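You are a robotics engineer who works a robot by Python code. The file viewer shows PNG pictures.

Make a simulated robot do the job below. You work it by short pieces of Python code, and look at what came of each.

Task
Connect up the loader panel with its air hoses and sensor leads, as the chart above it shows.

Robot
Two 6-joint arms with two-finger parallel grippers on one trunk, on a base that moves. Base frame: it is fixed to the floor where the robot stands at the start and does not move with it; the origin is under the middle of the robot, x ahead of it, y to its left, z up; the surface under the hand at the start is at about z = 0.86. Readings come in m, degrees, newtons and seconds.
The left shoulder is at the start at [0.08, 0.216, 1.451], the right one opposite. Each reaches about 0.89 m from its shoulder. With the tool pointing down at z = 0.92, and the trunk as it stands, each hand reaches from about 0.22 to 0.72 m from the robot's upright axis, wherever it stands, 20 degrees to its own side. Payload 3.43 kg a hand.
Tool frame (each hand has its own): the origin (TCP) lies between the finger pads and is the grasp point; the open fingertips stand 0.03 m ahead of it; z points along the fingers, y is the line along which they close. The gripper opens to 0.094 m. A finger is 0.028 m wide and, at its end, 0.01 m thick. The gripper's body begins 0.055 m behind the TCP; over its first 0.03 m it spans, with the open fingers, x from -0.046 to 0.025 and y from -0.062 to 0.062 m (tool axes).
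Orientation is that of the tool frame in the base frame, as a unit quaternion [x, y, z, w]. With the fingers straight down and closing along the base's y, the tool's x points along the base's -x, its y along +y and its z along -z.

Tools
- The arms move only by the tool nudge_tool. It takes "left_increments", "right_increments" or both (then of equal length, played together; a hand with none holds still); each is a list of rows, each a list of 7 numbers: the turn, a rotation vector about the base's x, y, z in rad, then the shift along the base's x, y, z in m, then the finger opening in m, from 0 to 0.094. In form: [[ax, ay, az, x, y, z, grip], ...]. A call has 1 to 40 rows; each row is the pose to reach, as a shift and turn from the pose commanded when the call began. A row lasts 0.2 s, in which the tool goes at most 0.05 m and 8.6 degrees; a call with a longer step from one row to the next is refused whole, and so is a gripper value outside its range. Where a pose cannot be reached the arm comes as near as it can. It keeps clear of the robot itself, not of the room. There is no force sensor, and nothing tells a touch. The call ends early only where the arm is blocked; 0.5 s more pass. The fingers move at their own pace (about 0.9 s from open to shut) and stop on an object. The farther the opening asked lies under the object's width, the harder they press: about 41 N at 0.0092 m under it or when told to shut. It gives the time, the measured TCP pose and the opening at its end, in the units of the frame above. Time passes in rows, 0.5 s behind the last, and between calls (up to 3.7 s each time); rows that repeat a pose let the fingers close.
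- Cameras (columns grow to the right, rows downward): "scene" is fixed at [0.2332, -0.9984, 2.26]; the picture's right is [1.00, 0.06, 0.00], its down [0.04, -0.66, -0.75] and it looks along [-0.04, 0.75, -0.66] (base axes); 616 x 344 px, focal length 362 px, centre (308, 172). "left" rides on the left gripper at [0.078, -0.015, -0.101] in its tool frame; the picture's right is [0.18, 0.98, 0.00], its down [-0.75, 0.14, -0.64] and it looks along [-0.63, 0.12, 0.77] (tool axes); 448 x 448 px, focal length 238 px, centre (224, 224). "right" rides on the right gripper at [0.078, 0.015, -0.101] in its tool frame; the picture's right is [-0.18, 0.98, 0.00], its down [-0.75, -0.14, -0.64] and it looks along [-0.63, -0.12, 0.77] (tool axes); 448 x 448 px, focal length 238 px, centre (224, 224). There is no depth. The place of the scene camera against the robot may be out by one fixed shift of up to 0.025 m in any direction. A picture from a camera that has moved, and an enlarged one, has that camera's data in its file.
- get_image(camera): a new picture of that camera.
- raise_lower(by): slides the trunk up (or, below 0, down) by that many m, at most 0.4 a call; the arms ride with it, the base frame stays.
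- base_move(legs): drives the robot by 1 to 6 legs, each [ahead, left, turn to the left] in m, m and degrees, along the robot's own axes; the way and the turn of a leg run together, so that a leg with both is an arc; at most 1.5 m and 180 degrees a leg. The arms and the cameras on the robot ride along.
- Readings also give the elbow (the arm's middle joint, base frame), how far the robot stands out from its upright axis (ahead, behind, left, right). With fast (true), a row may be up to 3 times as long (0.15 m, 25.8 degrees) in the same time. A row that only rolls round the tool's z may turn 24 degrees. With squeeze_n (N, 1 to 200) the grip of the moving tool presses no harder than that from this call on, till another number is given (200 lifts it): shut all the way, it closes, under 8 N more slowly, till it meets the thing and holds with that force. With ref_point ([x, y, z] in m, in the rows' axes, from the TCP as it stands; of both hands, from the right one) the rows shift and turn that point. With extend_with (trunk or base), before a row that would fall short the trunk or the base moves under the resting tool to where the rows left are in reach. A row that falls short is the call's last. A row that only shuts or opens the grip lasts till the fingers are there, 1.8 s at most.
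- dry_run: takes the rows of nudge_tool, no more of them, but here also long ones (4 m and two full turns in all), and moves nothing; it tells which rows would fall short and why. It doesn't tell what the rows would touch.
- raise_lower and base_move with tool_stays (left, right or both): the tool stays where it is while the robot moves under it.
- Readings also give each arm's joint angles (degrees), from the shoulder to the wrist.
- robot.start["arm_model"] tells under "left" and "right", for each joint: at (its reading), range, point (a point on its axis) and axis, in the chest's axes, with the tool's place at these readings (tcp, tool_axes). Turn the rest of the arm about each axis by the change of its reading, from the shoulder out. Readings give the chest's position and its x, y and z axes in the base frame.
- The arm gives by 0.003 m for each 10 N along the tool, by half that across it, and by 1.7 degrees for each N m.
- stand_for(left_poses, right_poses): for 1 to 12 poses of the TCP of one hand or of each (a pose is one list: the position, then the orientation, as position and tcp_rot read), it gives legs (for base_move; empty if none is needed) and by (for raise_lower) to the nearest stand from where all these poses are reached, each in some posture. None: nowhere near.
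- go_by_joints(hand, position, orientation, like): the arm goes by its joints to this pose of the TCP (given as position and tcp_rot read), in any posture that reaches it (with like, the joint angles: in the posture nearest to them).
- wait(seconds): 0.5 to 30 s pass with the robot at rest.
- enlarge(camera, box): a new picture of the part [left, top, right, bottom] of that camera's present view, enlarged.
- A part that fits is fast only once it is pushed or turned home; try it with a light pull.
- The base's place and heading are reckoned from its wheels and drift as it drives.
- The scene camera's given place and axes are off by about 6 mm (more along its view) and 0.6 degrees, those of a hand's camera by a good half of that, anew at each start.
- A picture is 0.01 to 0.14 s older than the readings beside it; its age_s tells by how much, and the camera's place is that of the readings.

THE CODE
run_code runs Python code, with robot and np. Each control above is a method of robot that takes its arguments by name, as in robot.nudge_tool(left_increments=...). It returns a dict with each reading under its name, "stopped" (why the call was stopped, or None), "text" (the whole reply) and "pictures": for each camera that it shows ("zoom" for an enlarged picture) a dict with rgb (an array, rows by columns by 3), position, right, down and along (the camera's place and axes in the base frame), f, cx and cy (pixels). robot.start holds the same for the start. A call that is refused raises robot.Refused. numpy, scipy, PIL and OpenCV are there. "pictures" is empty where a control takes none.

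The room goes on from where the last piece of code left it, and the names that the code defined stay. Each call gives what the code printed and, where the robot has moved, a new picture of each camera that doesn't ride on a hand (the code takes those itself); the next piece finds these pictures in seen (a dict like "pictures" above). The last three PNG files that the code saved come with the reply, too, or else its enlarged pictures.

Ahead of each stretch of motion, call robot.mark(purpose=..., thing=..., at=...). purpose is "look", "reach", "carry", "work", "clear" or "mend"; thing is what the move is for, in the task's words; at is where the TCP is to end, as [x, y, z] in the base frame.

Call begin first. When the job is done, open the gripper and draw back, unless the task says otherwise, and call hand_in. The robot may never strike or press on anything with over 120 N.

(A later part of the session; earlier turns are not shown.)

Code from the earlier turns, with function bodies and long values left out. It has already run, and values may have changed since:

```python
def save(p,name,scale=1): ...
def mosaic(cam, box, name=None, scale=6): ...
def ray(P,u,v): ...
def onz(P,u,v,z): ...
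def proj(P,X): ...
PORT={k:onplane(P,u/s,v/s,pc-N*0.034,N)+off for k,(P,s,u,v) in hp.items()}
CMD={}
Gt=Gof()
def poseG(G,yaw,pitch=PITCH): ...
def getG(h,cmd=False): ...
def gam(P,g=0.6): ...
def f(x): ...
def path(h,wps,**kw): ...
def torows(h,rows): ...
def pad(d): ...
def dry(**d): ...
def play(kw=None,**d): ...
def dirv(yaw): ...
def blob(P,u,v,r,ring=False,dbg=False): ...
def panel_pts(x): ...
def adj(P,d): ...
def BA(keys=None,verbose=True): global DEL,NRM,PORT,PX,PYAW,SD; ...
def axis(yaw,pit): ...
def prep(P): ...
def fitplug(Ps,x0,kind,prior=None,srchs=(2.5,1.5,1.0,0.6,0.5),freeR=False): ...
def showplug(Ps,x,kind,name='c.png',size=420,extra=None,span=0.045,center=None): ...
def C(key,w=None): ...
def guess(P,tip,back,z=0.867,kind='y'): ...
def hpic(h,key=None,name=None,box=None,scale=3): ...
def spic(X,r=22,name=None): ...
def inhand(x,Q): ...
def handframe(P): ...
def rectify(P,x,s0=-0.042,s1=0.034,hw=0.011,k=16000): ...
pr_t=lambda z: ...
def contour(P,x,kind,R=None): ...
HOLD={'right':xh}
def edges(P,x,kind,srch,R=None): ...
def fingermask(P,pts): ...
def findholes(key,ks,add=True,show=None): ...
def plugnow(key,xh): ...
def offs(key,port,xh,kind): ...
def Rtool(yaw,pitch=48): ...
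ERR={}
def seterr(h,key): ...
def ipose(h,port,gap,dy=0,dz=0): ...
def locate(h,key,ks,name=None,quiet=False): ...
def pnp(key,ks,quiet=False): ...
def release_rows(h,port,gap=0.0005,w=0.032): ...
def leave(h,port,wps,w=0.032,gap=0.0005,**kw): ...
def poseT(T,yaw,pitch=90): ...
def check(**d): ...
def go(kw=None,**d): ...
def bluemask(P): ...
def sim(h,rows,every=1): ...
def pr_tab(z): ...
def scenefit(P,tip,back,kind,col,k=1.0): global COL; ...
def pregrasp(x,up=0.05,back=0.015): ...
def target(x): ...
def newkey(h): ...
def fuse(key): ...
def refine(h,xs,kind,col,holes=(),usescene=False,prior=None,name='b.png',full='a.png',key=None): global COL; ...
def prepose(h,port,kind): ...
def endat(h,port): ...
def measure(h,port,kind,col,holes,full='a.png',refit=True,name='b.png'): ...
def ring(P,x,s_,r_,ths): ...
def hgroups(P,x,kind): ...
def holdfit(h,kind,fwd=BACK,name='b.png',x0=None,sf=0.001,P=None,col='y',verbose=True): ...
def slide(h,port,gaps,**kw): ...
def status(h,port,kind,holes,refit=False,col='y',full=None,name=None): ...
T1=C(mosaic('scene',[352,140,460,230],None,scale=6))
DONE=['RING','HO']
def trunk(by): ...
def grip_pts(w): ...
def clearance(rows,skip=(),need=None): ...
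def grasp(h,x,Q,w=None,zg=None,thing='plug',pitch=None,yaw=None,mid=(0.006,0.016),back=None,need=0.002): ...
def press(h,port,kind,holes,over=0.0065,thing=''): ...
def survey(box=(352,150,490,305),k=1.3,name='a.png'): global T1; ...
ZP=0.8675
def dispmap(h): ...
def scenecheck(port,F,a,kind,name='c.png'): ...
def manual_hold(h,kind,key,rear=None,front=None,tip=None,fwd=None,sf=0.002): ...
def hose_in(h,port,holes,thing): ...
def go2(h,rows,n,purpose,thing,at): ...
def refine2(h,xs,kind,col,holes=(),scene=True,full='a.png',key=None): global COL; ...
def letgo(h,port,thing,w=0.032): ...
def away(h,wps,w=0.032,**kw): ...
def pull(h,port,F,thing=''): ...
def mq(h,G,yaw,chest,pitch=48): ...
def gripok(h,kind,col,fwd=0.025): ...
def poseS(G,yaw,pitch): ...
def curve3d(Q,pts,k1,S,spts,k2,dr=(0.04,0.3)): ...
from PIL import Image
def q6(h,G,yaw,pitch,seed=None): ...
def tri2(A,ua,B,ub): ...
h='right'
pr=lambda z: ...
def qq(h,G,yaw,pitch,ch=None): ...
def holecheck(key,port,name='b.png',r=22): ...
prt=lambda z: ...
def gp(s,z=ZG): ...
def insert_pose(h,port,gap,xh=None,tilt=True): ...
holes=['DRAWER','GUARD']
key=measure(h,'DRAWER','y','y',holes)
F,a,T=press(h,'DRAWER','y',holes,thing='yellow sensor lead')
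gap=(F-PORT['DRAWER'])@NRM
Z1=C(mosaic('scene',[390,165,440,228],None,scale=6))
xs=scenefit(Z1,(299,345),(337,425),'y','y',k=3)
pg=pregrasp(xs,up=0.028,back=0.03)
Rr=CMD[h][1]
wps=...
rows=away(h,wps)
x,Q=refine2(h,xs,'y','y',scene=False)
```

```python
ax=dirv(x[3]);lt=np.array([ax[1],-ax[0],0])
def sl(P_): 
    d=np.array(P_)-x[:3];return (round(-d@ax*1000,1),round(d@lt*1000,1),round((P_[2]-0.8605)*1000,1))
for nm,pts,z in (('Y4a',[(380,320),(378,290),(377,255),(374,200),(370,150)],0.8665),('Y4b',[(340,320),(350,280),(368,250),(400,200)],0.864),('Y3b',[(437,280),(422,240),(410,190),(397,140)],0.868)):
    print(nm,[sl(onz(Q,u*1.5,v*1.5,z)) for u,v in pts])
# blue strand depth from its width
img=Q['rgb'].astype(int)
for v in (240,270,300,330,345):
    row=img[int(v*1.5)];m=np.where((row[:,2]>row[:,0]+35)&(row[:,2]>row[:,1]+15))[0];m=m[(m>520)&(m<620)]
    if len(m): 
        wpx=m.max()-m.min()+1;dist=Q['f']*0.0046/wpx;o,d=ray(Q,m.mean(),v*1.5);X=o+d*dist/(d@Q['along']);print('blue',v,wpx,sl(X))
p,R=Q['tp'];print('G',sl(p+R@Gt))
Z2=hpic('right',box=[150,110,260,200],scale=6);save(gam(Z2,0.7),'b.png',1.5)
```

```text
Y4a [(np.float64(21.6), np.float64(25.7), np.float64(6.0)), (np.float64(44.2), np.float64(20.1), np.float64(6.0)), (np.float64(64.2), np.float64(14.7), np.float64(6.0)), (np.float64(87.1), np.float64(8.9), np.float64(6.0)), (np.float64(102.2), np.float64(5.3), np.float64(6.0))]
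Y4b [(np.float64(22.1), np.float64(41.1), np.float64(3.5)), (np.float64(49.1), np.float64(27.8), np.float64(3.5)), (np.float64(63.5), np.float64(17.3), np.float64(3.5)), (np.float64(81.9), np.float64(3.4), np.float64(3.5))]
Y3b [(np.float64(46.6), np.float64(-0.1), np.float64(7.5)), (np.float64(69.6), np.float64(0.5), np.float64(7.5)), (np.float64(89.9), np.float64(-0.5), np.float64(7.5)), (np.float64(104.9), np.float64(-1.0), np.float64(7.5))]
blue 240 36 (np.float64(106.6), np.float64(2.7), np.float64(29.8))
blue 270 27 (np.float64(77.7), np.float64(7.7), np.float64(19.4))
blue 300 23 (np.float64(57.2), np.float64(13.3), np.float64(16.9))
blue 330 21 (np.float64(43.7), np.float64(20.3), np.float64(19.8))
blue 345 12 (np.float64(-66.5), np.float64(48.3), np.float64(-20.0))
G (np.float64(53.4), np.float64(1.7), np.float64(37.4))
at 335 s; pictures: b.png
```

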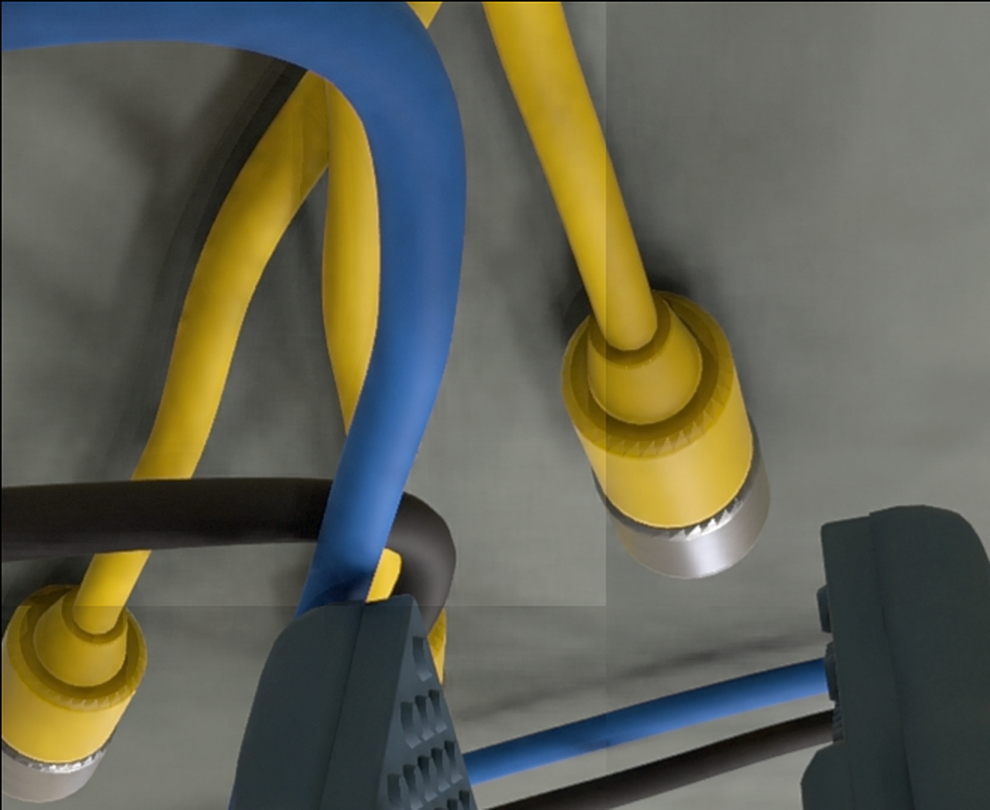

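```python
errG=((p+R@Gt)-getG(h,True))*0.85
def gp(s,l,hh):
    g=x[:3]-ax*s/1000+lt*l/1000;g[2]=0.8605+hh/1000;return poseG(g-errG,x[3],48)
rows=[(*gp(49,-4,36),0.021),(*gp(42,-5.5,30),0.021),(*gp(35,-4.5,22),0.021),(*gp(29,-1.0,15),0.021),(*gp(26,-0.5,9),0.021),(*gp(25,-0.5,6.3),0.021)]
go(right=rows)
P=hpic(h,box=[170,135,278,215],scale=6);Qh=handframe(P)
xh2=fitplug([Qh],[0.025,0,0.0007,0,-1],'y',prior=lambda z:np.array([z[1]/0.005,z[3]/10.0,(z[4]+1)/3]),srchs=(4,3,2,1.5,1));print(xh2)
showplug([Qh],xh2,'y','b.png',size=600,span=0.028,center=np.array([0.000,0,0.000]))
```

```text
right t 336.3 G [0.7279 0.4935 0.8692] meas-cmd [1.5945 1.4107 5.0796] (np.float64(100.69), np.float64(48.1), np.float64(-0.45)) w 0.0204 q [-27.4, 36.6, 0.0, 59.0, 40.1, -82.8, -73.9]
[ 0.026   0.     -0.0032  0.1151 -2.087   0.007 ]
at 336 s; pictures: scene, b.png
```

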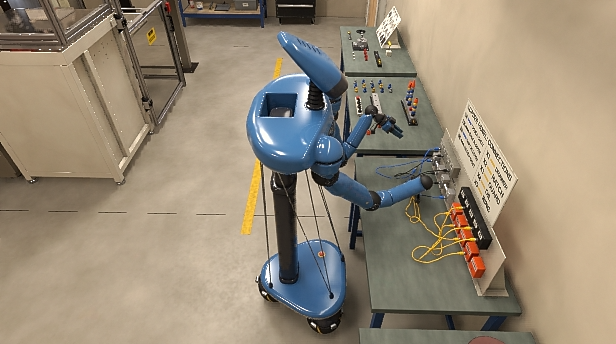

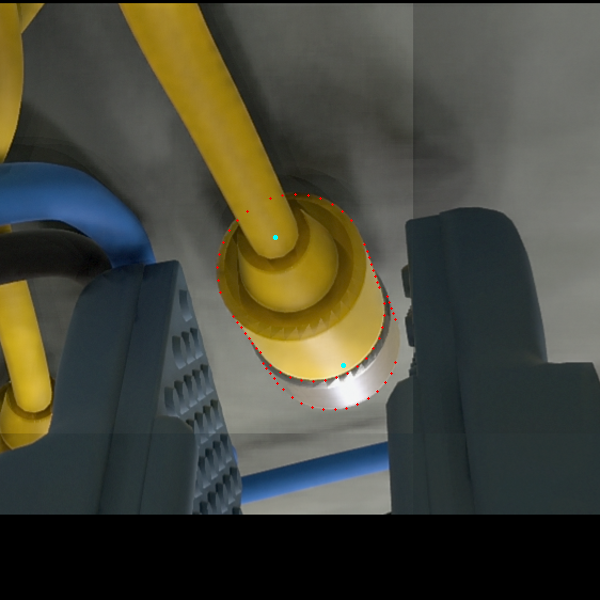

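```python
robot.mark(purpose='mend',thing='slide yellow plug clear of the blue hose and grip deeper',at=list(map(float,gp(37,-18,6.3)[0])))
rows=[(*gp(25,-0.5,9.5),0.011),(*gp(25,-0.5,9.5),0.010),(*gp(30,-8,10.5),0.010),(*gp(37,-18,10),0.010),(*gp(37,-18,9.5),0.010),(*gp(37,-18,9.5),0.018),(*gp(37,-18,6.3),0.018)]
go(right=rows)
P=hpic(h,box=[150,120,298,225],scale=6);Qh=handframe(P)
xh2=fitplug([Qh],[0.025,0,0.0,0,-1],'y',prior=lambda z:np.array([z[1]/0.005,z[3]/10.0,(z[4]+1)/3]),srchs=(4,3,2,1.5,1));print(xh2)
showplug([Qh],xh2,'y','b.png',size=700,span=0.036,center=np.array([0.000,0,0.000]))
```

```text
right t 338.4 G [0.7125 0.4783 0.87  ] meas-cmd [1.2329 1.1967 5.8533] (np.float64(100.51), np.float64(47.67), np.float64(-0.5)) w 0.0177 q [-26.7, 32.2, 0.0, 66.4, 40.3, -85.4, -72.5]
[ 0.0231  0.0002 -0.0025  3.8237 -2.0583  0.007 ]
at 338 s; pictures: scene, b.png
```

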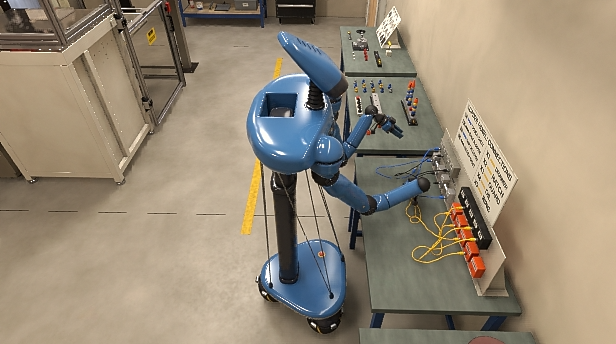

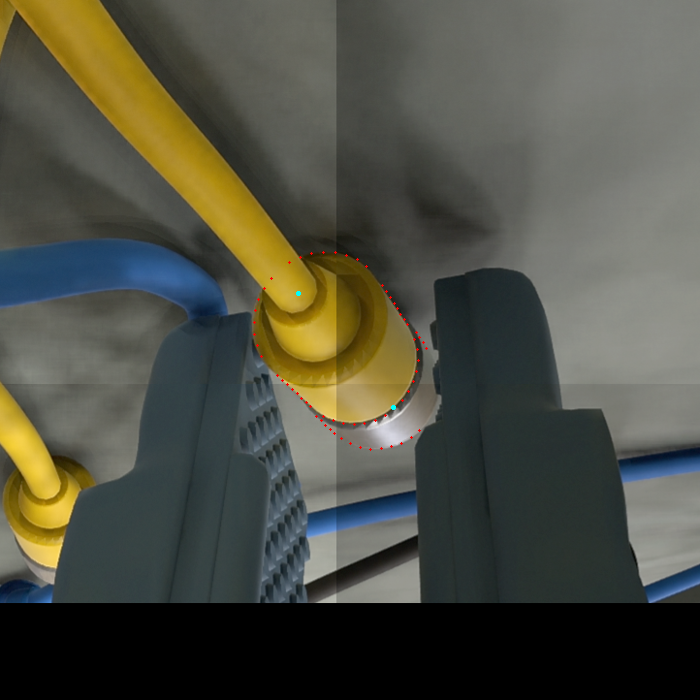

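```python
rows=[(*gp(38.5,-18,9.5),0.018),(*gp(38.5,-18,9.5),0.0),(*gp(40,-21,22),0.0),(*gp(44,-34,38),0.0),(*gp(50,-52,40),0.0),(*gp(53,-64,28),0.0),(*gp(54,-67,15),0.0),(*gp(54,-67,9.8),0.0)]
go(right=rows)
P=hpic(h,box=[150,120,298,225],scale=6);Qh=handframe(P)
xh2=fitplug([Qh],[0.025,0,-0.002,0,-1],'y',prior=lambda z:np.array([z[1]/0.001,z[3]/2.0,(z[4]+1)/3]),srchs=(4,3,2,1.5,1));print(xh2)
showplug([Qh],xh2,'y','b.png',size=700,span=0.036,center=np.array([0.000,0,0.000]))
survey(box=(386,150,476,250),k=1.6)
```

```text
right t 340.7 G [0.6667 0.4536 0.8705] meas-cmd [0.4649 2.1274 2.8869] (np.float64(100.71), np.float64(48.05), np.float64(0.06)) w 0.0124 q [-26.6, 23.1, 0.0, 81.6, 39.9, -90.7, -68.4]
[ 0.0235  0.0004 -0.003   1.3722 -1.6952  0.007 ]
at 341 s; pictures: scene, b.png, a.png
```

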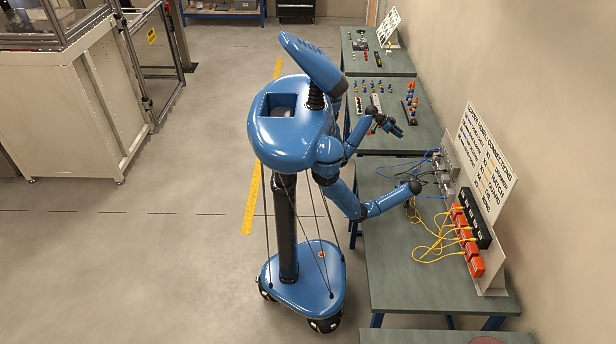

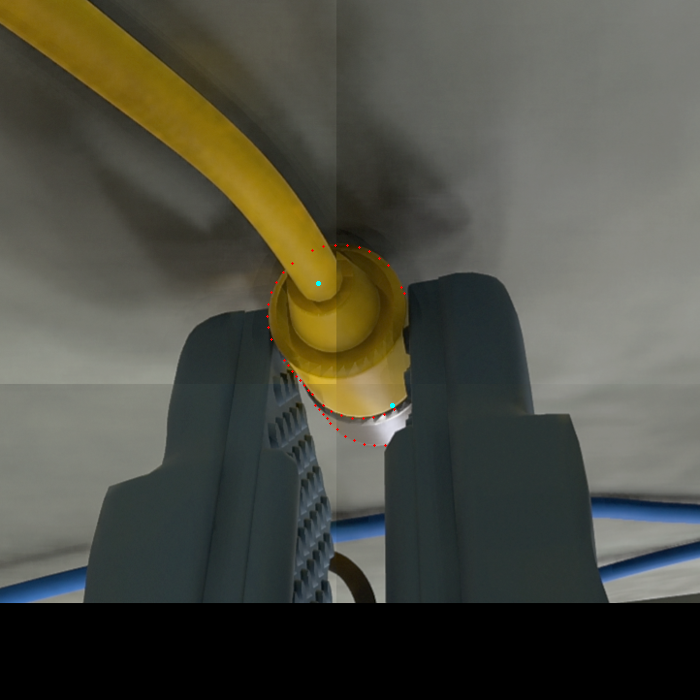

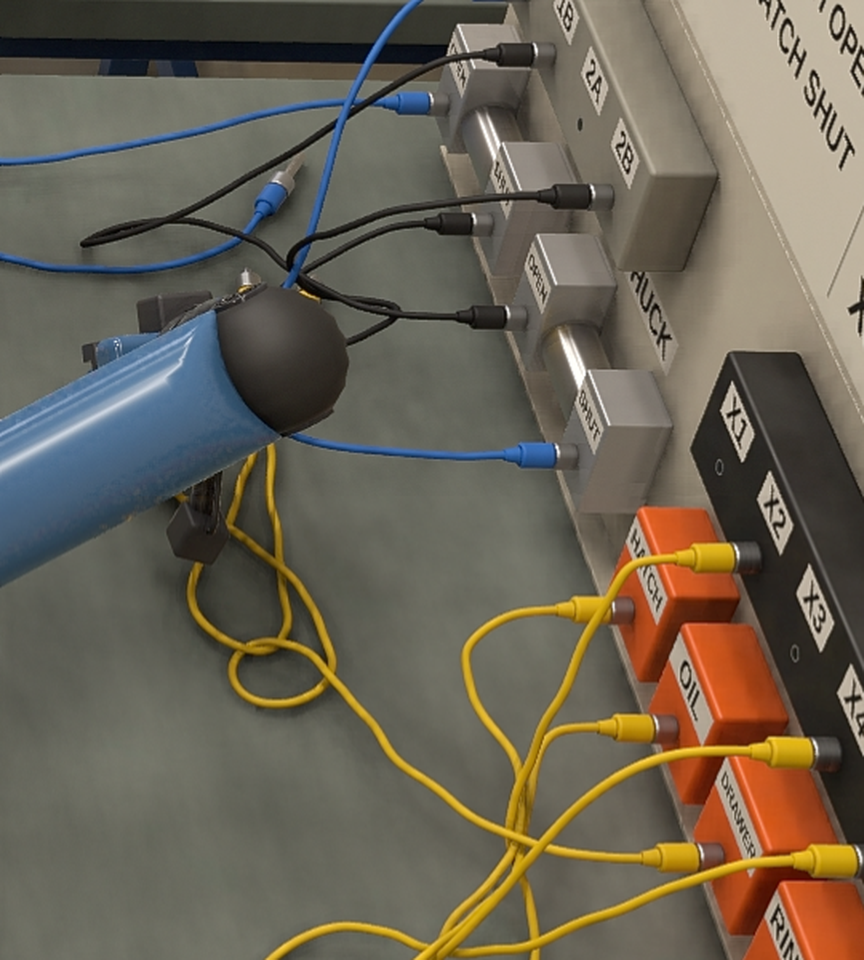

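```python
rows=[(*gp(54,-67,9.4),0.0175),(*gp(55.8,-67,6.2),0.0175),(*gp(55.8,-67,6.2),0.0)]
go(right=rows)
gripok(h,'y','y')
Image.fromarray(robot.get_image(camera='right')['pictures']['right']['rgb']).resize((672,672)).save('c.png')
```

```text
right t 342.1 G [0.668  0.4522 0.8675] meas-cmd [1.494  2.5376 3.5052] (np.float64(100.82), np.float64(47.94), np.float64(0.1)) w 0.0124 q [-26.2, 23.1, 0.0, 81.0, 40.3, -90.5, -69.1]
in hand [25.48  0.25 -0.14] [ 0.25 -1.16] score 11.3 of 14
at 342 s; pictures: scene, d.png, c.png
```

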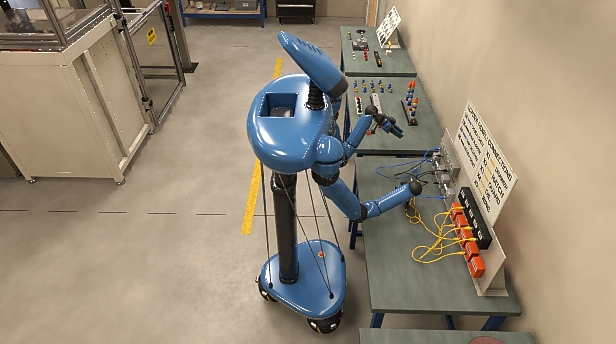

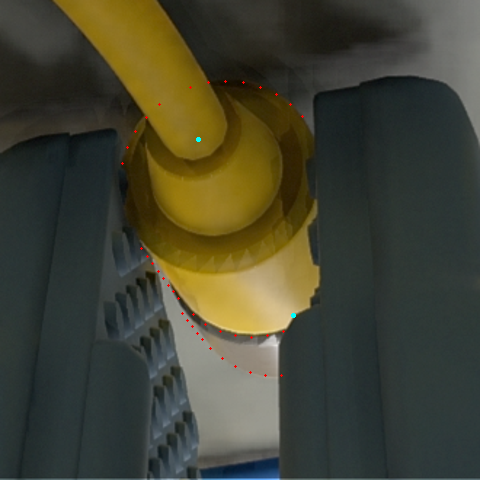

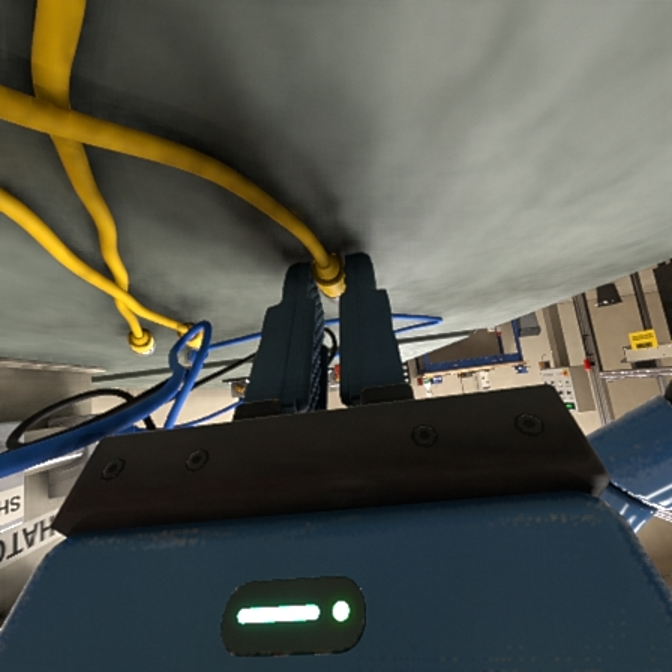

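```python
pp=prepose(h,'X1','y')
rows=path(h,[poseG([0.668,0.435,0.92],95,48),poseG([0.69,0.35,1.02],55,48),poseG([0.75,0.265,1.065],14,47),poseG([0.80,0.237,1.062],3,47),pp],vmax=0.036)
sim(h,rows,4);clearance(rows,need=0.008)
robot.mark(purpose='carry',thing='yellow sensor lead (DRAWER) to X1',at=endat(h,'X1'))
go(right=rows)
holes=['X1','X3','2A']
key=measure(h,'X1','y','y',holes)
F,a,T=offs(key,'X1',HOLD[h],'y');scenecheck('X1',F,a,'y');holecheck(key,'X1','a.png')
```

```text
0 [-26.  22.   0.  85.  40. -92. -66.] 0.0 elbow [0.41 0.16 1.  ]
4 [-23.  18.   0. 110.  32. -98. -39.] 0.0 elbow [0.39 0.15 0.99]
8 [ -22.   17.    0.  123.   18. -101.  -17.] 0.0 elbow [0.38 0.14 0.99]
12 [ -22.   21.    0.  125.   -1. -103.    0.] 0.0 elbow [0.4  0.15 1.  ]
16 [-18.  29.   0. 108. -11. -96.  11.] 0.0 elbow [0.45 0.15 1.02]
17 [-17.  31.   0. 106. -11. -94.  11.] 0.0 elbow [0.46 0.15 1.03]
clearance (0.0311, 'up', 17, array([-0.014 ,  0.0165,  0.0295]))
right t 346.3 G [0.8433 0.2327 1.0626] meas-cmd [-0.1438  0.8249  2.5946] (np.float64(1.34), np.float64(46.93), np.float64(-0.04)) w 0.0122 q [-17.5, 31.0, 0.0, 106.0, -11.0, -95.0, 11.0]
  X1 [668.9 607.6] size [ 8.3 10.2] REJECT
  X3 [264.6 675.2] size [8.1 7.9] ok
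 del [ 0.4  0.5  0.1 -0.   0.3 -1.1] res 0.2
in hand [26.66  0.26 -0.36] [ 0.39 -0.53] score 8.5 of 13
collar [-24.9    6.04  -2.47] tip [-15.2    6.03  -2.38] axis deg [-0.06  0.57]
err [-0.3913  0.1758  2.7537] [-0.0567  0.0592 -0.3307]
collar [-24.9    6.04  -2.47] tip [-15.2    6.03  -2.38] axis deg [-0.06  0.57]
tip drawn at 363 217
at 346 s; pictures: scene, b.png, c.png, a.png
```

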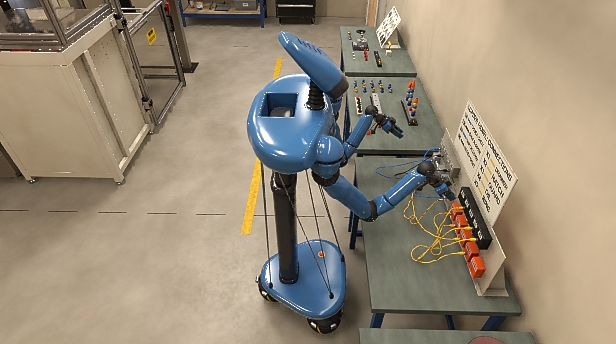

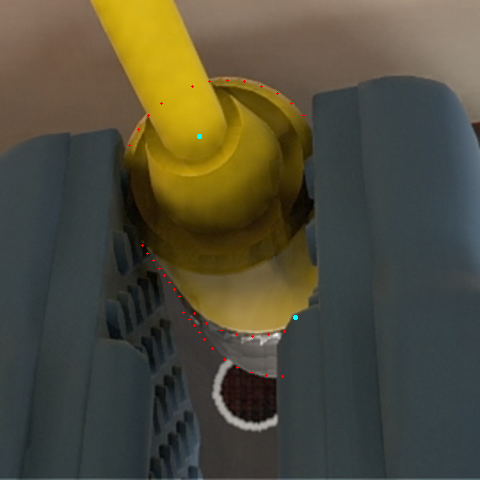

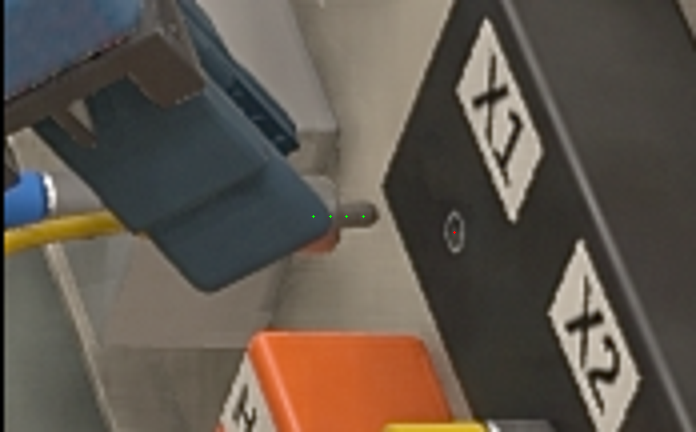

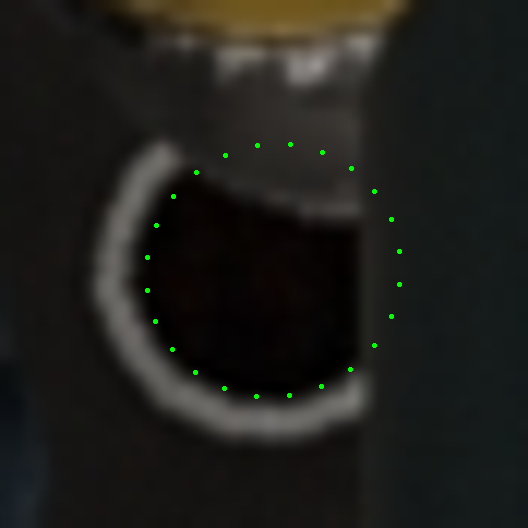

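```python
H0=HOLD[h].copy();D=dispmap(h)
print('rear drawn',proj(D,H0[:3]-axis(H0[3],H0[4])*0.0291))
manual_hold(h,'y',key,rear=tuple(proj(D,H0[:3]-axis(H0[3],H0[4])*0.0291)),front=377,tip=(375,214),fwd=H0[0],sf=0.0015)
F,a,T=offs(key,'X1',HOLD[h],'y')
HOLD[h]=(HOLD[h][:5]+H0[:5])/2;HOLD[h][0]=0.028
F,a,T=press(h,'X1','y',holes,thing='yellow sensor lead')
gap=(F-PORT['X1'])@NRM
if gap>-0.003: pull(h,'X1',F,'yellow sensor lead')
print(DONE)
survey(box=(386,150,476,250),k=1.8)
```

```text
rear drawn [222.0731 179.3669]
in hand [28.39  0.18 -0.37] [0.46 0.73] res [ 1.1 -0.   1.2  0.1  0.6 -0.4  1.4 -1.3  1.7]
collar [-23.17   5.95  -2.44] tip [-13.48   5.95  -2.14] axis deg [0.01 1.82]
right t 348.1 G [0.8672 0.2271 1.0659] meas-cmd [-6.5132  0.3682  2.8042] (np.float64(1.66), np.float64(49.04), np.float64(-0.13)) w 0.0122 q [-15.8, 35.4, 0.0, 99.2, -9.3, -94.7, 9.9]
collar [-1.45  0.21  0.26] tip [8.25 0.27 0.1 ] axis deg [ 0.37 -0.9 ]
err [-8.3322  0.0555  3.4511] [-0.2932  0.9537 -0.1698]
 give mm [-7.9 -0.1  0.7]
right t 348.7 G [0.8661 0.2269 1.0647] meas-cmd [3.2818 0.5223 1.6722] (np.float64(1.66), np.float64(48.02), np.float64(-0.15)) w 0.0122 q [-16.0, 34.2, 0.0, 101.1, -9.8, -94.2, 10.0]
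PULL moved mm -1.16
['RING', 'HO', 'X5', 'HS', 'CO', '1B', 'CS', '1A', 'OIL', 'X4', '2B', 'HATCH', 'X2', 'DRAWER', 'X1']
at 349 s; pictures: scene, a.png
```

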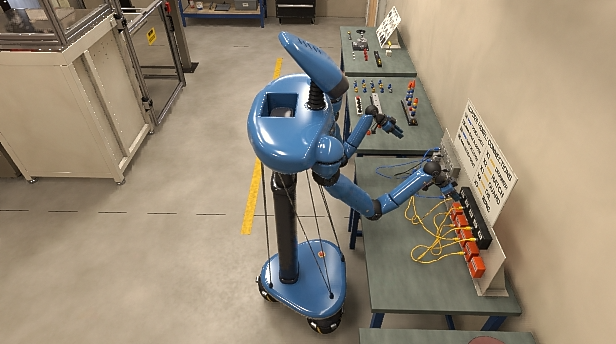

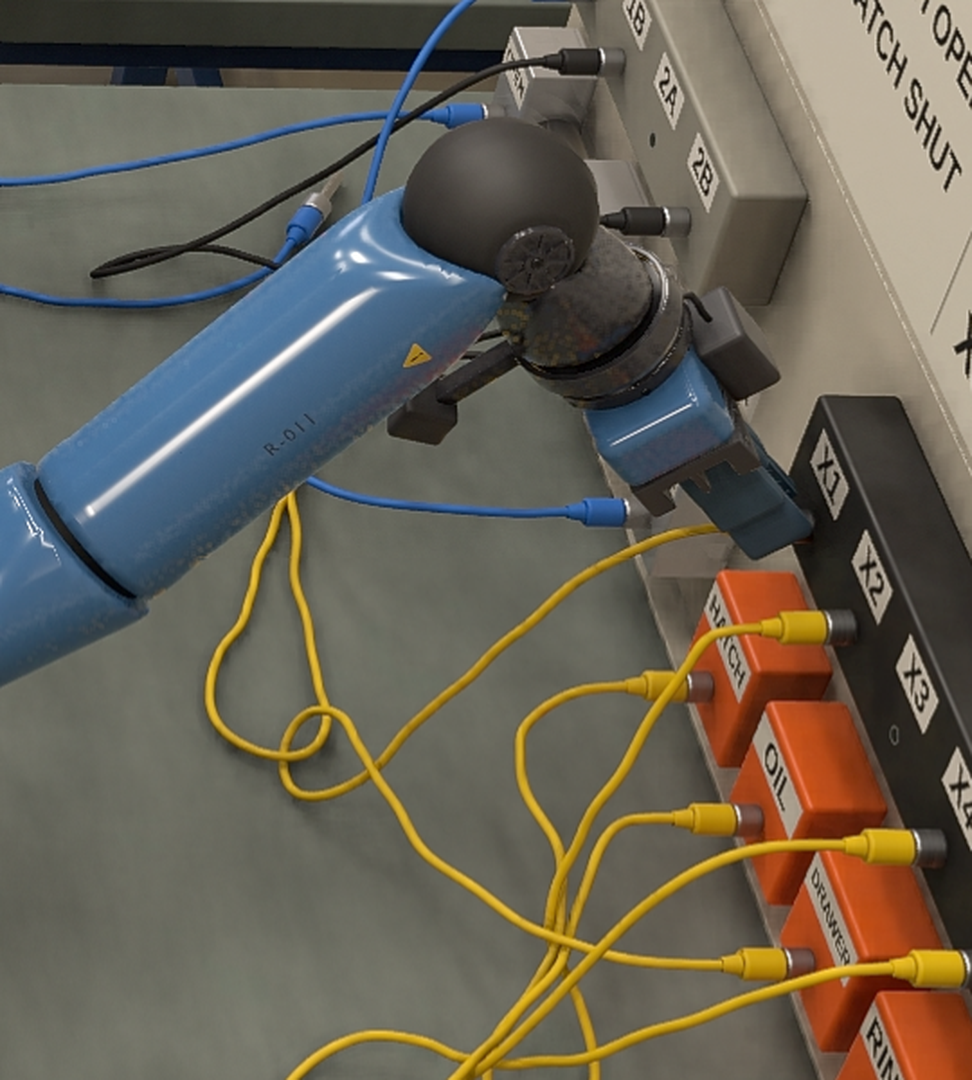

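```python
e0=ERR[h];F,a,T=status(h,'X1','y',holes)
assert (F-PORT['X1'])@NRM>-0.0028
wps=[poseG([0.755,0.27,1.09],25,48),(*poseG([0.722,0.33,0.96],85,52),0.024)]
rows=away(h,wps);sim(h,rows,4);check(right=rows)
play(right=letgo(h,'X1','yellow sensor lead'))
robot.mark(purpose='reach',thing='last yellow sensor lead',at=list(map(float,poseG([0.735,0.38,0.866],90,52)[0])))
go(right=away(h,wps))
k=newkey(h);P=hpic(h,k);fuse(k);Q=C(k);save(gam(P,0.8),'b.png',1.0)
survey(box=(386,150,476,250),k=1.6)
```

```text
collar [-0.25 -0.84 -0.06] tip [ 9.45 -0.79 -0.03] axis deg [0.3  0.21]
err [ 3.832  -0.5686  2.5896] [-0.1717 -0.1532 -0.249 ]
 give mm [ 4.2 -0.7 -0.2]
0 [-16.  34.   0. 105. -10. -98.  10.] 0.0 elbow [0.48 0.15 1.04]
4 [ -18.   26.    0.  123.    5. -107.   -4.] 0.0 elbow [0.44 0.15 1.01]
8 [ -15.   25.    0.  118.   23. -107.  -22.] 0.0 elbow [0.43 0.14 1.01]
12 [ -14.   24.    0.  104.   35. -105.  -48.] 0.0 elbow [0.43 0.13 1.01]
14 [ -13.   24.    0.   99.   37. -105.  -56.] 0.0 elbow [0.43 0.13 1.01]
right t 349.9 G [0.8673 0.2274 1.0658] meas-cmd [1.4772 0.9284 2.7084] (np.float64(1.66), np.float64(47.8), np.float64(-0.15)) w 0.0322 q [-16.1, 34.4, 0.0, 100.7, -9.8, -93.9, 10.1]
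right t 353.2 G [0.722  0.3324 0.9617] meas-cmd [-0.0022  2.4207  1.7155] (np.float64(84.95), np.float64(52.07), np.float64(-0.24)) w 0.0247 q [-13.5, 24.5, 0.0, 98.6, 37.1, -105.3, -55.6]
tcp-cam [-1.   1.1 -2.2]
at 353 s; pictures: scene, b.png, a.png
```

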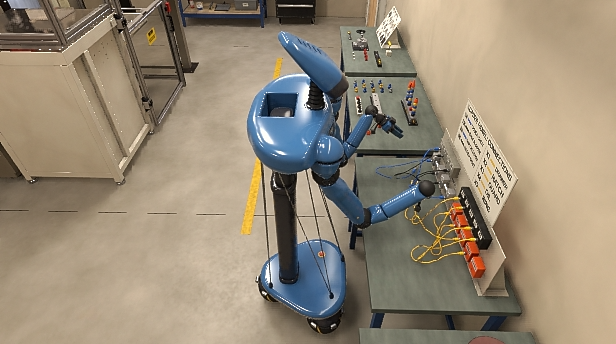

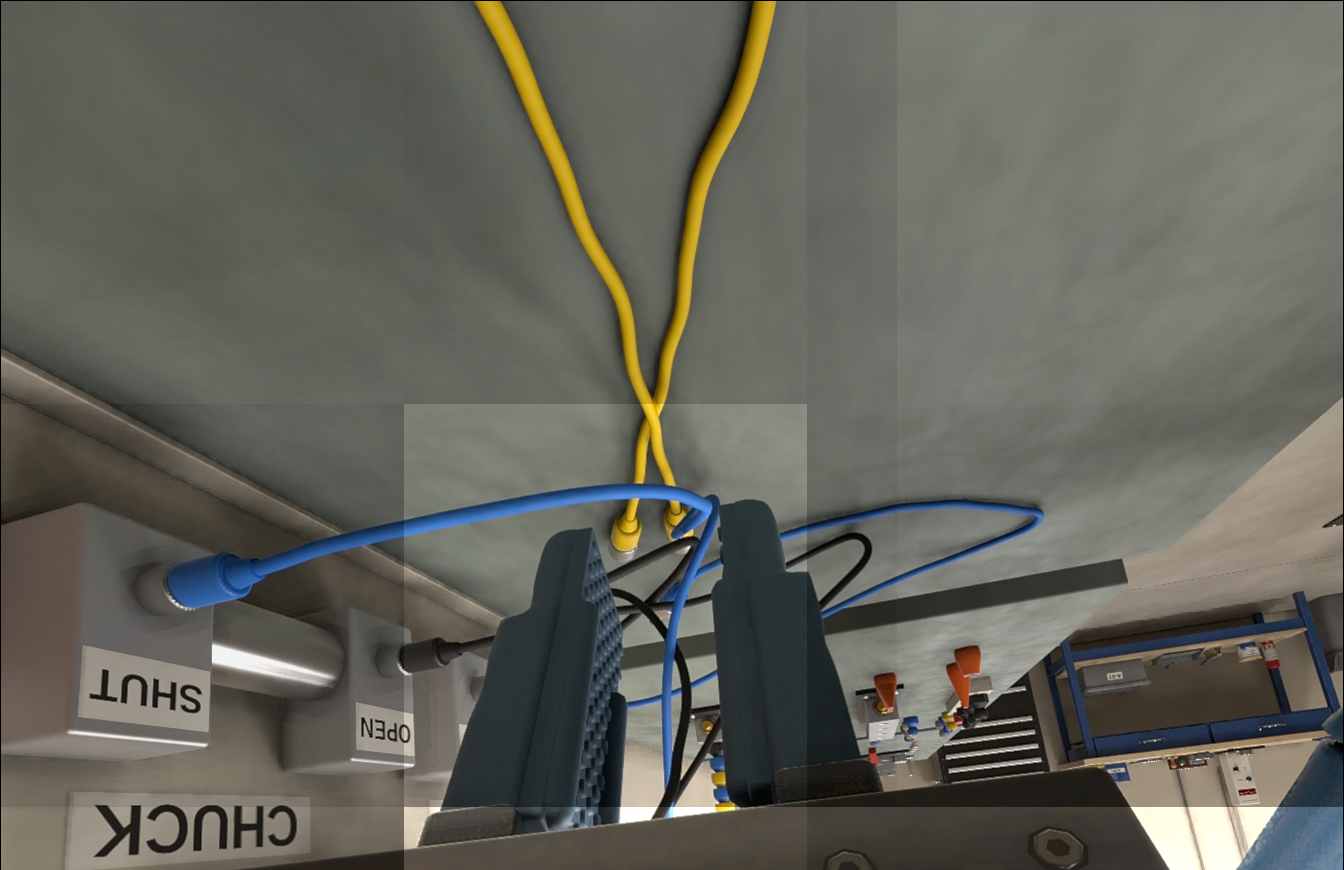

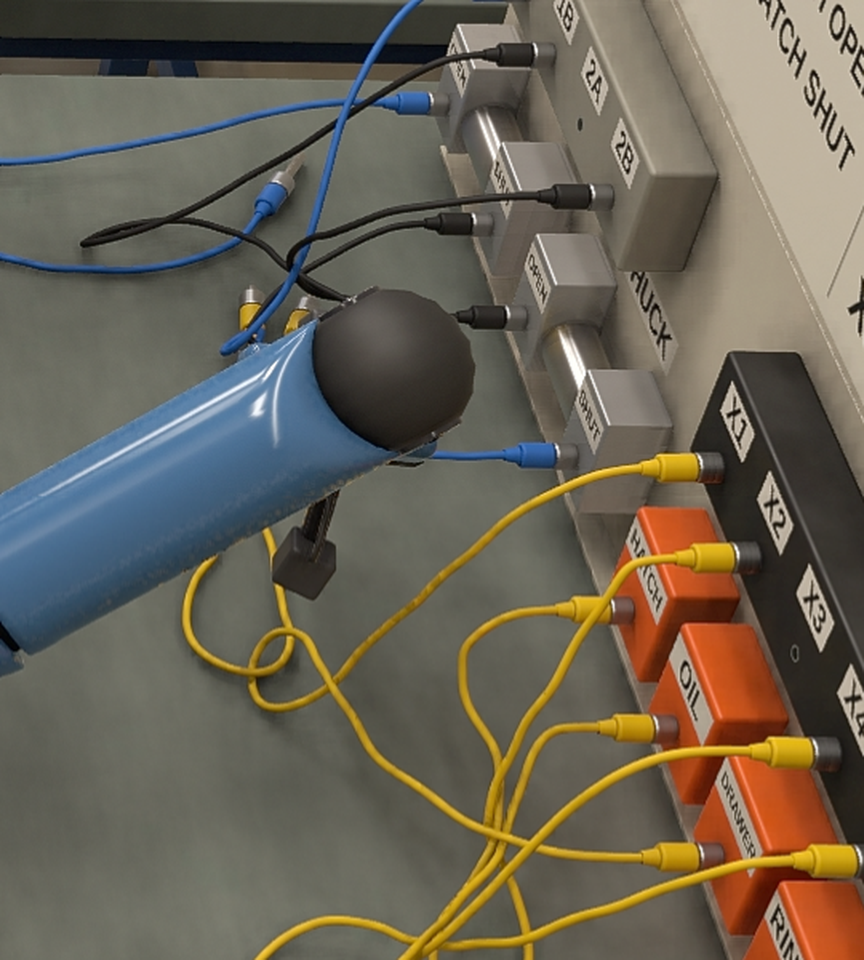

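```python
A_=[onz(Q,u,v,0.8632) for u,v in [(490,10),(520,70),(545,130),(570,195),(590,240),(615,285),(627,330),(634,375),(655,420)]]
B_=[onz(Q,u,v,0.8632) for u,v in [(762,10),(745,75),(715,150),(695,200),(685,270),(680,320),(664,375)]]
print(np.round(A_,4));print(np.round(B_,4))
img=Q['rgb'].astype(int)
for v in (70,130,195,240,330):
    row=img[v];m=np.where((row[:,0]>row[:,2]+50))[0];m=m[m<650];wpx=m.max()-m.min()+1
    o,d=ray(Q,m.mean(),v);X=onz(Q,m.mean(),v,0.8632);print(v,wpx,'implied dia mm',wpx/Q['f']*((X-o)@Q['along'])*1000)
for u,v in ((250,288),(304,297)): print(onz(T1,u/1.6,v/1.6,ZP))
sc=[(548,455),(480,455),(430,453)]
print('blue',[ (X.round(3),round(e,1)) for X,e in curve3d(Q,[(270,562),(350,532),(450,512)],1,T1,sc,1.6,dr=(0.1,0.4))])
```

```text
[[0.7365 0.2996 0.8632]
 [0.7358 0.3114 0.8632]
 [0.7361 0.3248 0.8632]
 [0.7369 0.3422 0.8632]
 [0.7369 0.3567 0.8632]
 [0.7355 0.3742 0.8632]
 [0.7378 0.3936 0.8632]
 [0.7421 0.4161 0.8632]
 [0.7424 0.4459 0.8632]]
[[0.6862 0.3158 0.8632]
 [0.6911 0.3272 0.8632]
 [0.7003 0.3422 0.8632]
 [0.7076 0.354  0.8632]
 [0.715  0.3759 0.8632]
 [0.7209 0.3953 0.8632]
 [0.7323 0.4202 0.8632]]
70 24 implied dia mm 4.934711315069231
130 21 implied dia mm 4.696428186282998
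195 19 implied dia mm 4.694630061202771
240 19 implied dia mm 5.062040710973478
330 15 implied dia mm 4.741149041095842
[0.7582 0.5638 0.8675]
[0.7892 0.5577 0.8675]
blue [(array([0.846, 0.367, 0.929]), np.float64(0.1)), (array([0.825, 0.375, 0.921]), np.float64(0.0)), (array([0.814, 0.414, 0.9  ]), np.float64(22.3))]
at 353 s; pictures: none, as the robot has not moved
```

```python
for G_ in ([0.737,0.352,0.866],[0.65,0.32,0.875],[0.56,0.285,0.875],[0.52,0.265,0.868]):
    print(G_)
    for yaw in (90,60,35): print('  ',yaw,[qq('right',G_,yaw,p_) for p_ in (48,60,70,80,90)])
def lowz(pitch):
    return -(grip_pts(0.02)-Gt)@Rtool(0,pitch)[2]
print([(p_,round(lowz(p_).max(),4)) for p_ in (48,60,70,80,90)])
```

```text
[0.737, 0.352, 0.866]
   90 [(79, -91), (80, -95), (78, -99), (75, -102), (70, -105)]
   60 [(95, -76), (91, -86), (86, -94), (78, -100), (68, -104)]
   35 [(100, -68), (95, -82), (89, -91), (80, -99), (68, -104)]
[0.65, 0.32, 0.875]
   90 [(101, -98), (103, -103), (102, -108), (99, -112), -5]
   60 [(113, -81), (111, -92), (108, -102), (102, -109), -4]
   35 [(118, -72), (115, -88), (110, -99), (103, -108), -4]
[0.56, 0.285, 0.875]
   90 [(118, -101), (120, -107), (120, -112), -8, -23]
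   60 [(128, -80), (128, -94), (125, -104), (120, -114), -22]
   35 [(131, -69), (130, -88), (126, -101), (121, -113), -22]
[0.52, 0.265, 0.868]
   90 [(124, -102), (126, -106), (127, -111), -6, -21]
   60 [(132, -78), (133, -91), (131, -103), (127, -113), -21]
   35 [(135, -65), (135, -85), (132, -100), (127, -112), -21]
[(48, np.float64(0.0061)), (60, np.float64(0.0059)), (70, np.float64(0.0056)), (80, np.float64(0.005)), (90, np.float64(0.0043))]
at 353 s; pictures: none, as the robot has not moved
```

```python
p,R=Q['tp'];errG=((p+R@Gt)-getG(h,True))*0.8;print(errG)
Gp=np.array([0.7368,0.350,0.8654])
rows=path(h,[(*poseG(Gp-errG+np.array([-0.001,-0.004,0.03]),90,72),0.020),(*poseG(Gp-errG,90,75),0.019)],vmax=0.025)
rows.append((*poseG(Gp-errG,90,75),0.0))
go(right=rows)
k=newkey(h);P=hpic(h,k);save(gam(P,0.8),'b.png',0.8)
```

```text
[0.0004 0.0015 0.0023]
right t 355.7 G [0.7358 0.3505 0.8666] meas-cmd [-0.6047  1.9989  3.4395] (np.float64(89.94), np.float64(74.88), np.float64(0.17)) w 0.003 q [-23.5, 30.3, 0.0, 77.8, 14.2, -101.8, -62.7]
at 356 s; pictures: scene, b.png
```

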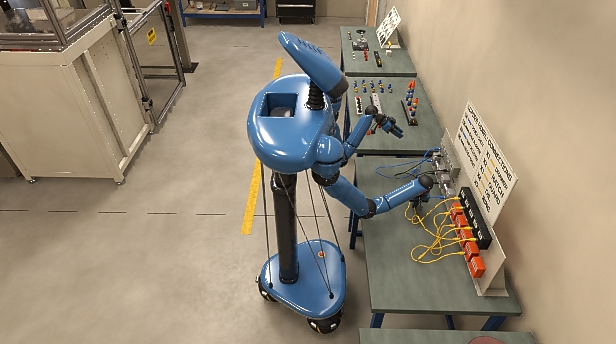

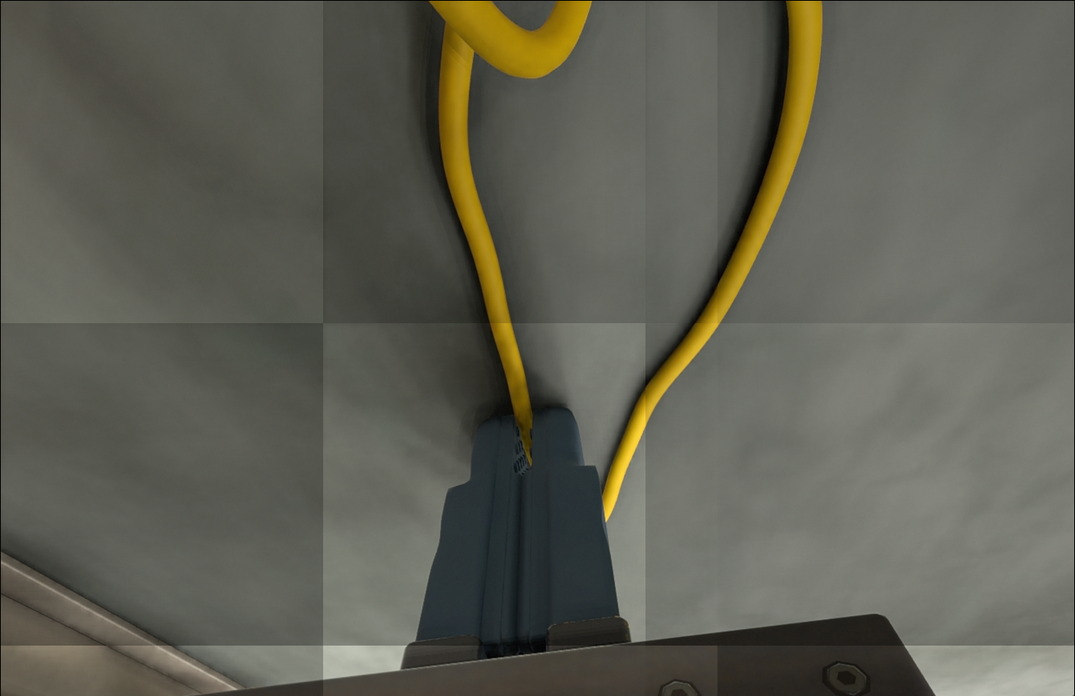

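```python
rows=path(h,[poseG([0.725,0.338,0.884],88,74),poseG([0.64,0.30,0.888],72,70),poseG([0.55,0.272,0.878],56,66)],vmax=0.03)
robot.mark(purpose='work',thing='draw the last yellow lead\'s plug out from under the hoses',at=list(map(float,rows[-1][0])))
go(right=rows)
k=newkey(h);P=hpic(h,k);fuse(k);Q=C(k);save(gam(P,0.8),'b.png',0.8)
survey(box=(376,150,476,250),k=1.6)
```

```text
right t 357.9 G [0.5515 0.274  0.88  ] meas-cmd [1.5009 2.0066 1.9826] (np.float64(55.96), np.float64(65.94), np.float64(0.02)) w 0.003 q [-24.5, -8.0, 0.0, 129.8, 12.5, -100.8, -26.7]
tcp-cam [ 0.2  0.4 -2.6]
at 358 s; pictures: scene, b.png, a.png
```

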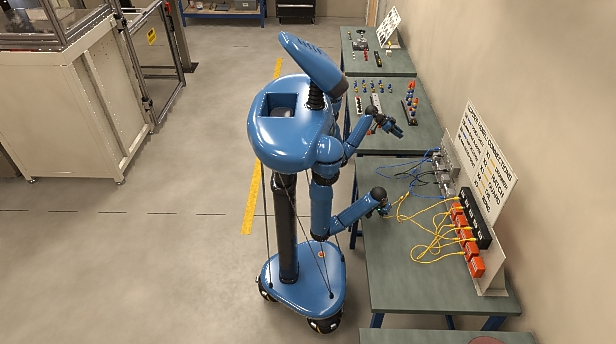

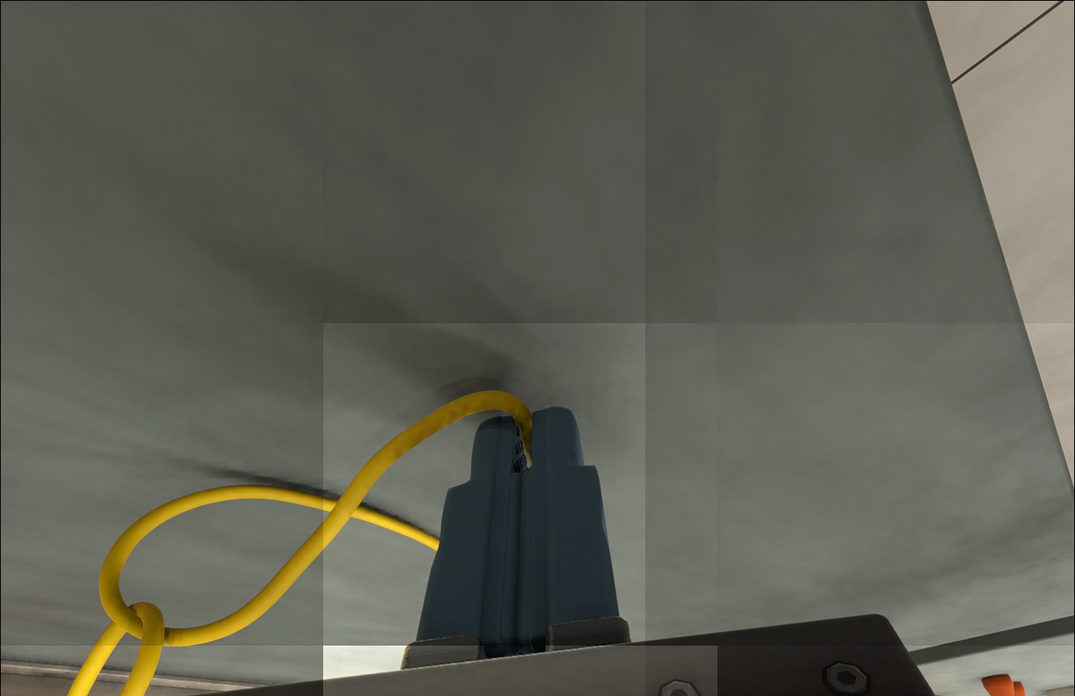

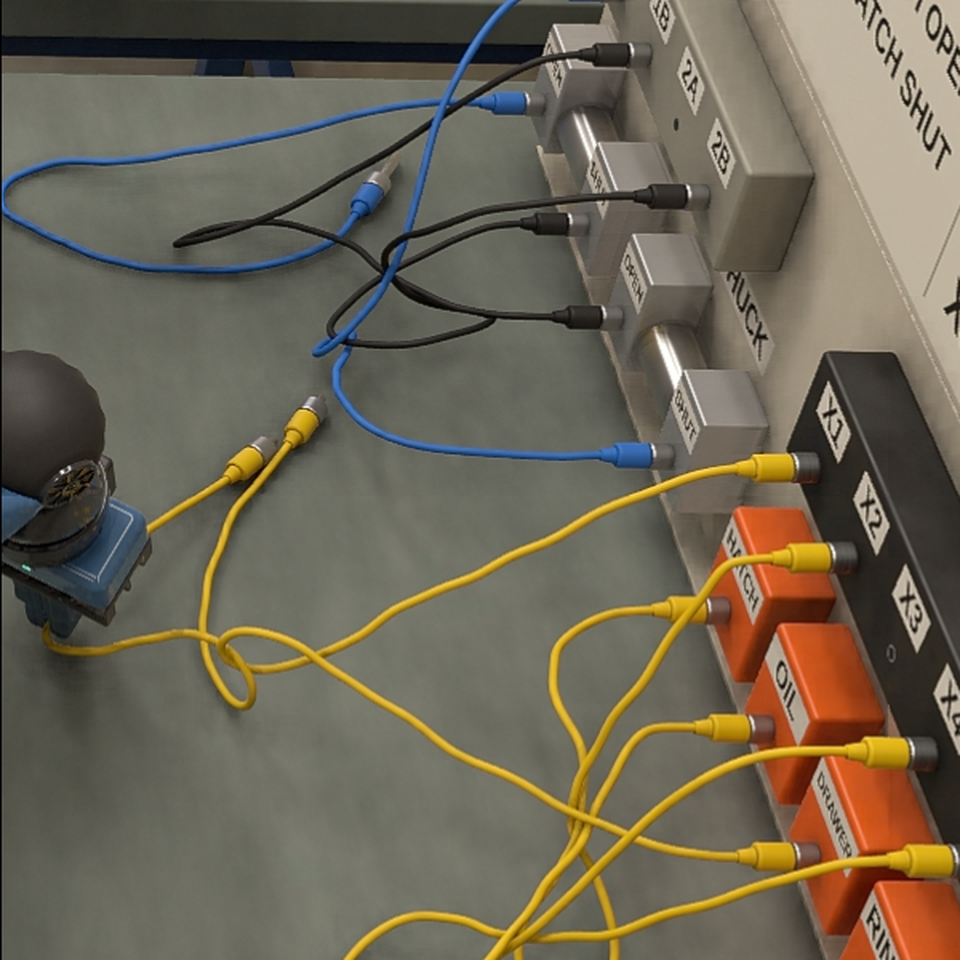

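```python
Z1=C(mosaic('scene',[392,180,422,212],None,scale=6));save(gam(Z1,0.8),'a.png',5)
x4a=scenefit(T1,(278,437),(234,475),'y','y',k=1.6);x4b=scenefit(T1,(323,396),(293,437),'y','y',k=1.6)
showplug([T1],x4a,'y','b.png',span=0.05);showplug([T1],x4b,'y','c.png',span=0.05)
def rel(x,P_):
    a=dirv(x[3]);l=np.array([a[1],-a[0],0]);d=np.array(P_)-x[:3];return (float(round(-d@a*1000,1)),float(round(d@l*1000,1)))
print('b cable rel a',[rel(x4a,onz(T1,u/1.6,v/1.6,0.865)) for u,v in [(285,448),(268,468),(250,488),(235,508),(224,535)]])
print('a rel b',rel(x4b,x4a[:3]),rel(x4b,x4a[:3]+dirv(x4a[3])*0.0097))
```

```text
scene fit [ 0.6917  0.4258  0.8675 47.6487  0.    ] [ 0.6923  0.4257  0.8675 46.1622 -0.3486  0.007 ]
scene fit [ 0.7246  0.4608  0.8675 57.4002  0.    ] [ 0.7257  0.461   0.8675 57.2819  0.0678  0.007 ]
b cable rel a [(-9.2, 6.0), (11.2, 8.9), (31.6, 11.4), (50.6, 15.0), (72.1, 23.3)]
a rel b (47.7, -9.0) (38.2, -7.1)
at 358 s; pictures: a.png, b.png, c.png
```

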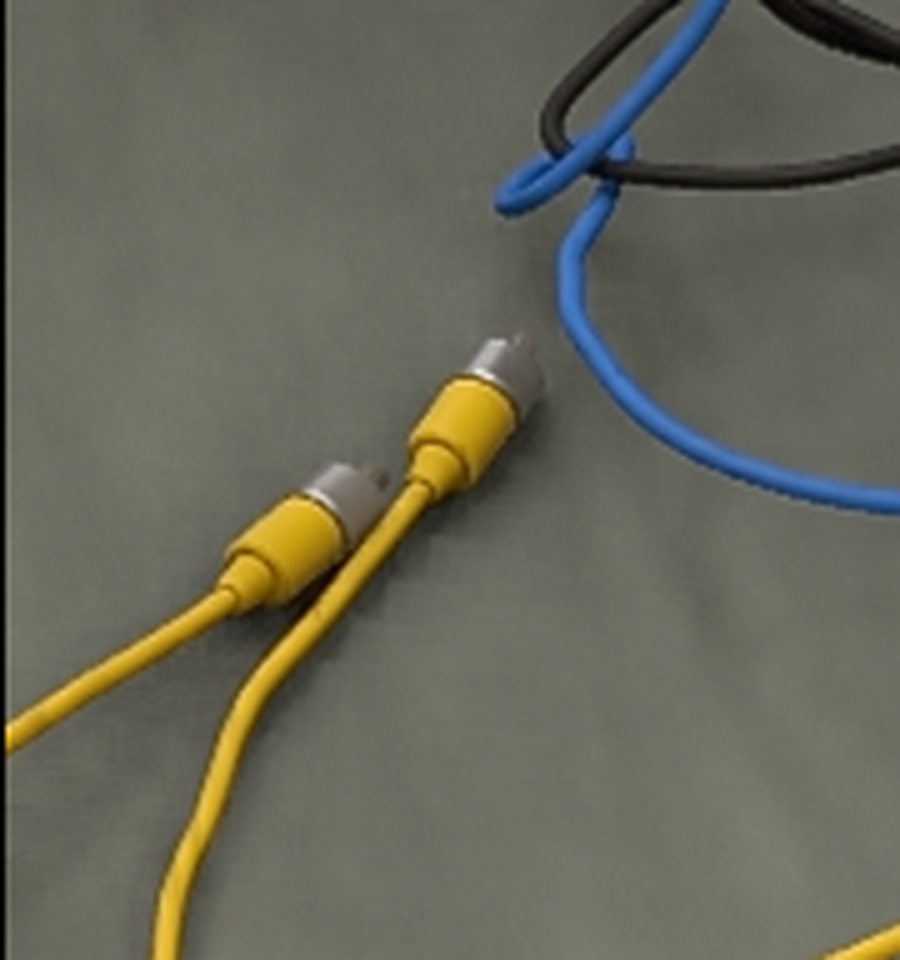

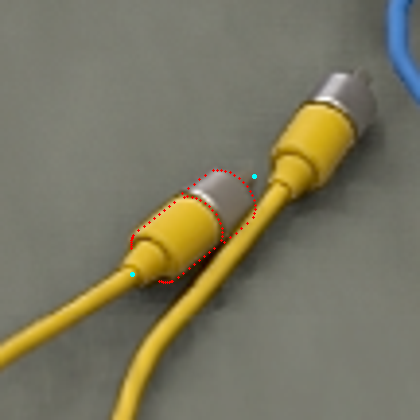

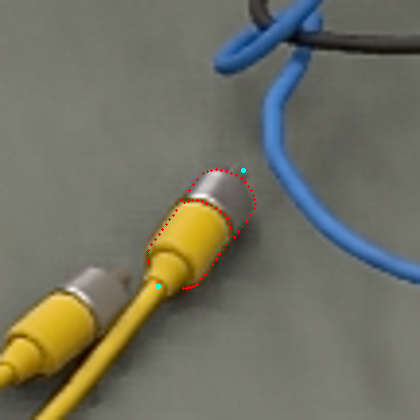

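```python
rows=path(h,[poseG([0.525,0.243,0.873],54,66),poseG([0.505,0.222,0.8675],54,66)],vmax=0.025)
robot.mark(purpose='work',thing='draw the last yellow lead\'s plug clear of its twin',at=list(map(float,rows[-1][0])))
go(right=rows)
survey(box=(376,170,446,240),k=2.3)
```

```text
right t 359.7 G [0.5054 0.2224 0.8699] meas-cmd [0.3757 0.4469 2.3824] (np.float64(53.95), np.float64(65.95), np.float64(-0.07)) w 0.003 q [-18.0, -19.2, 0.0, 137.2, 14.0, -98.0, -31.6]
at 360 s; pictures: scene, a.png
```

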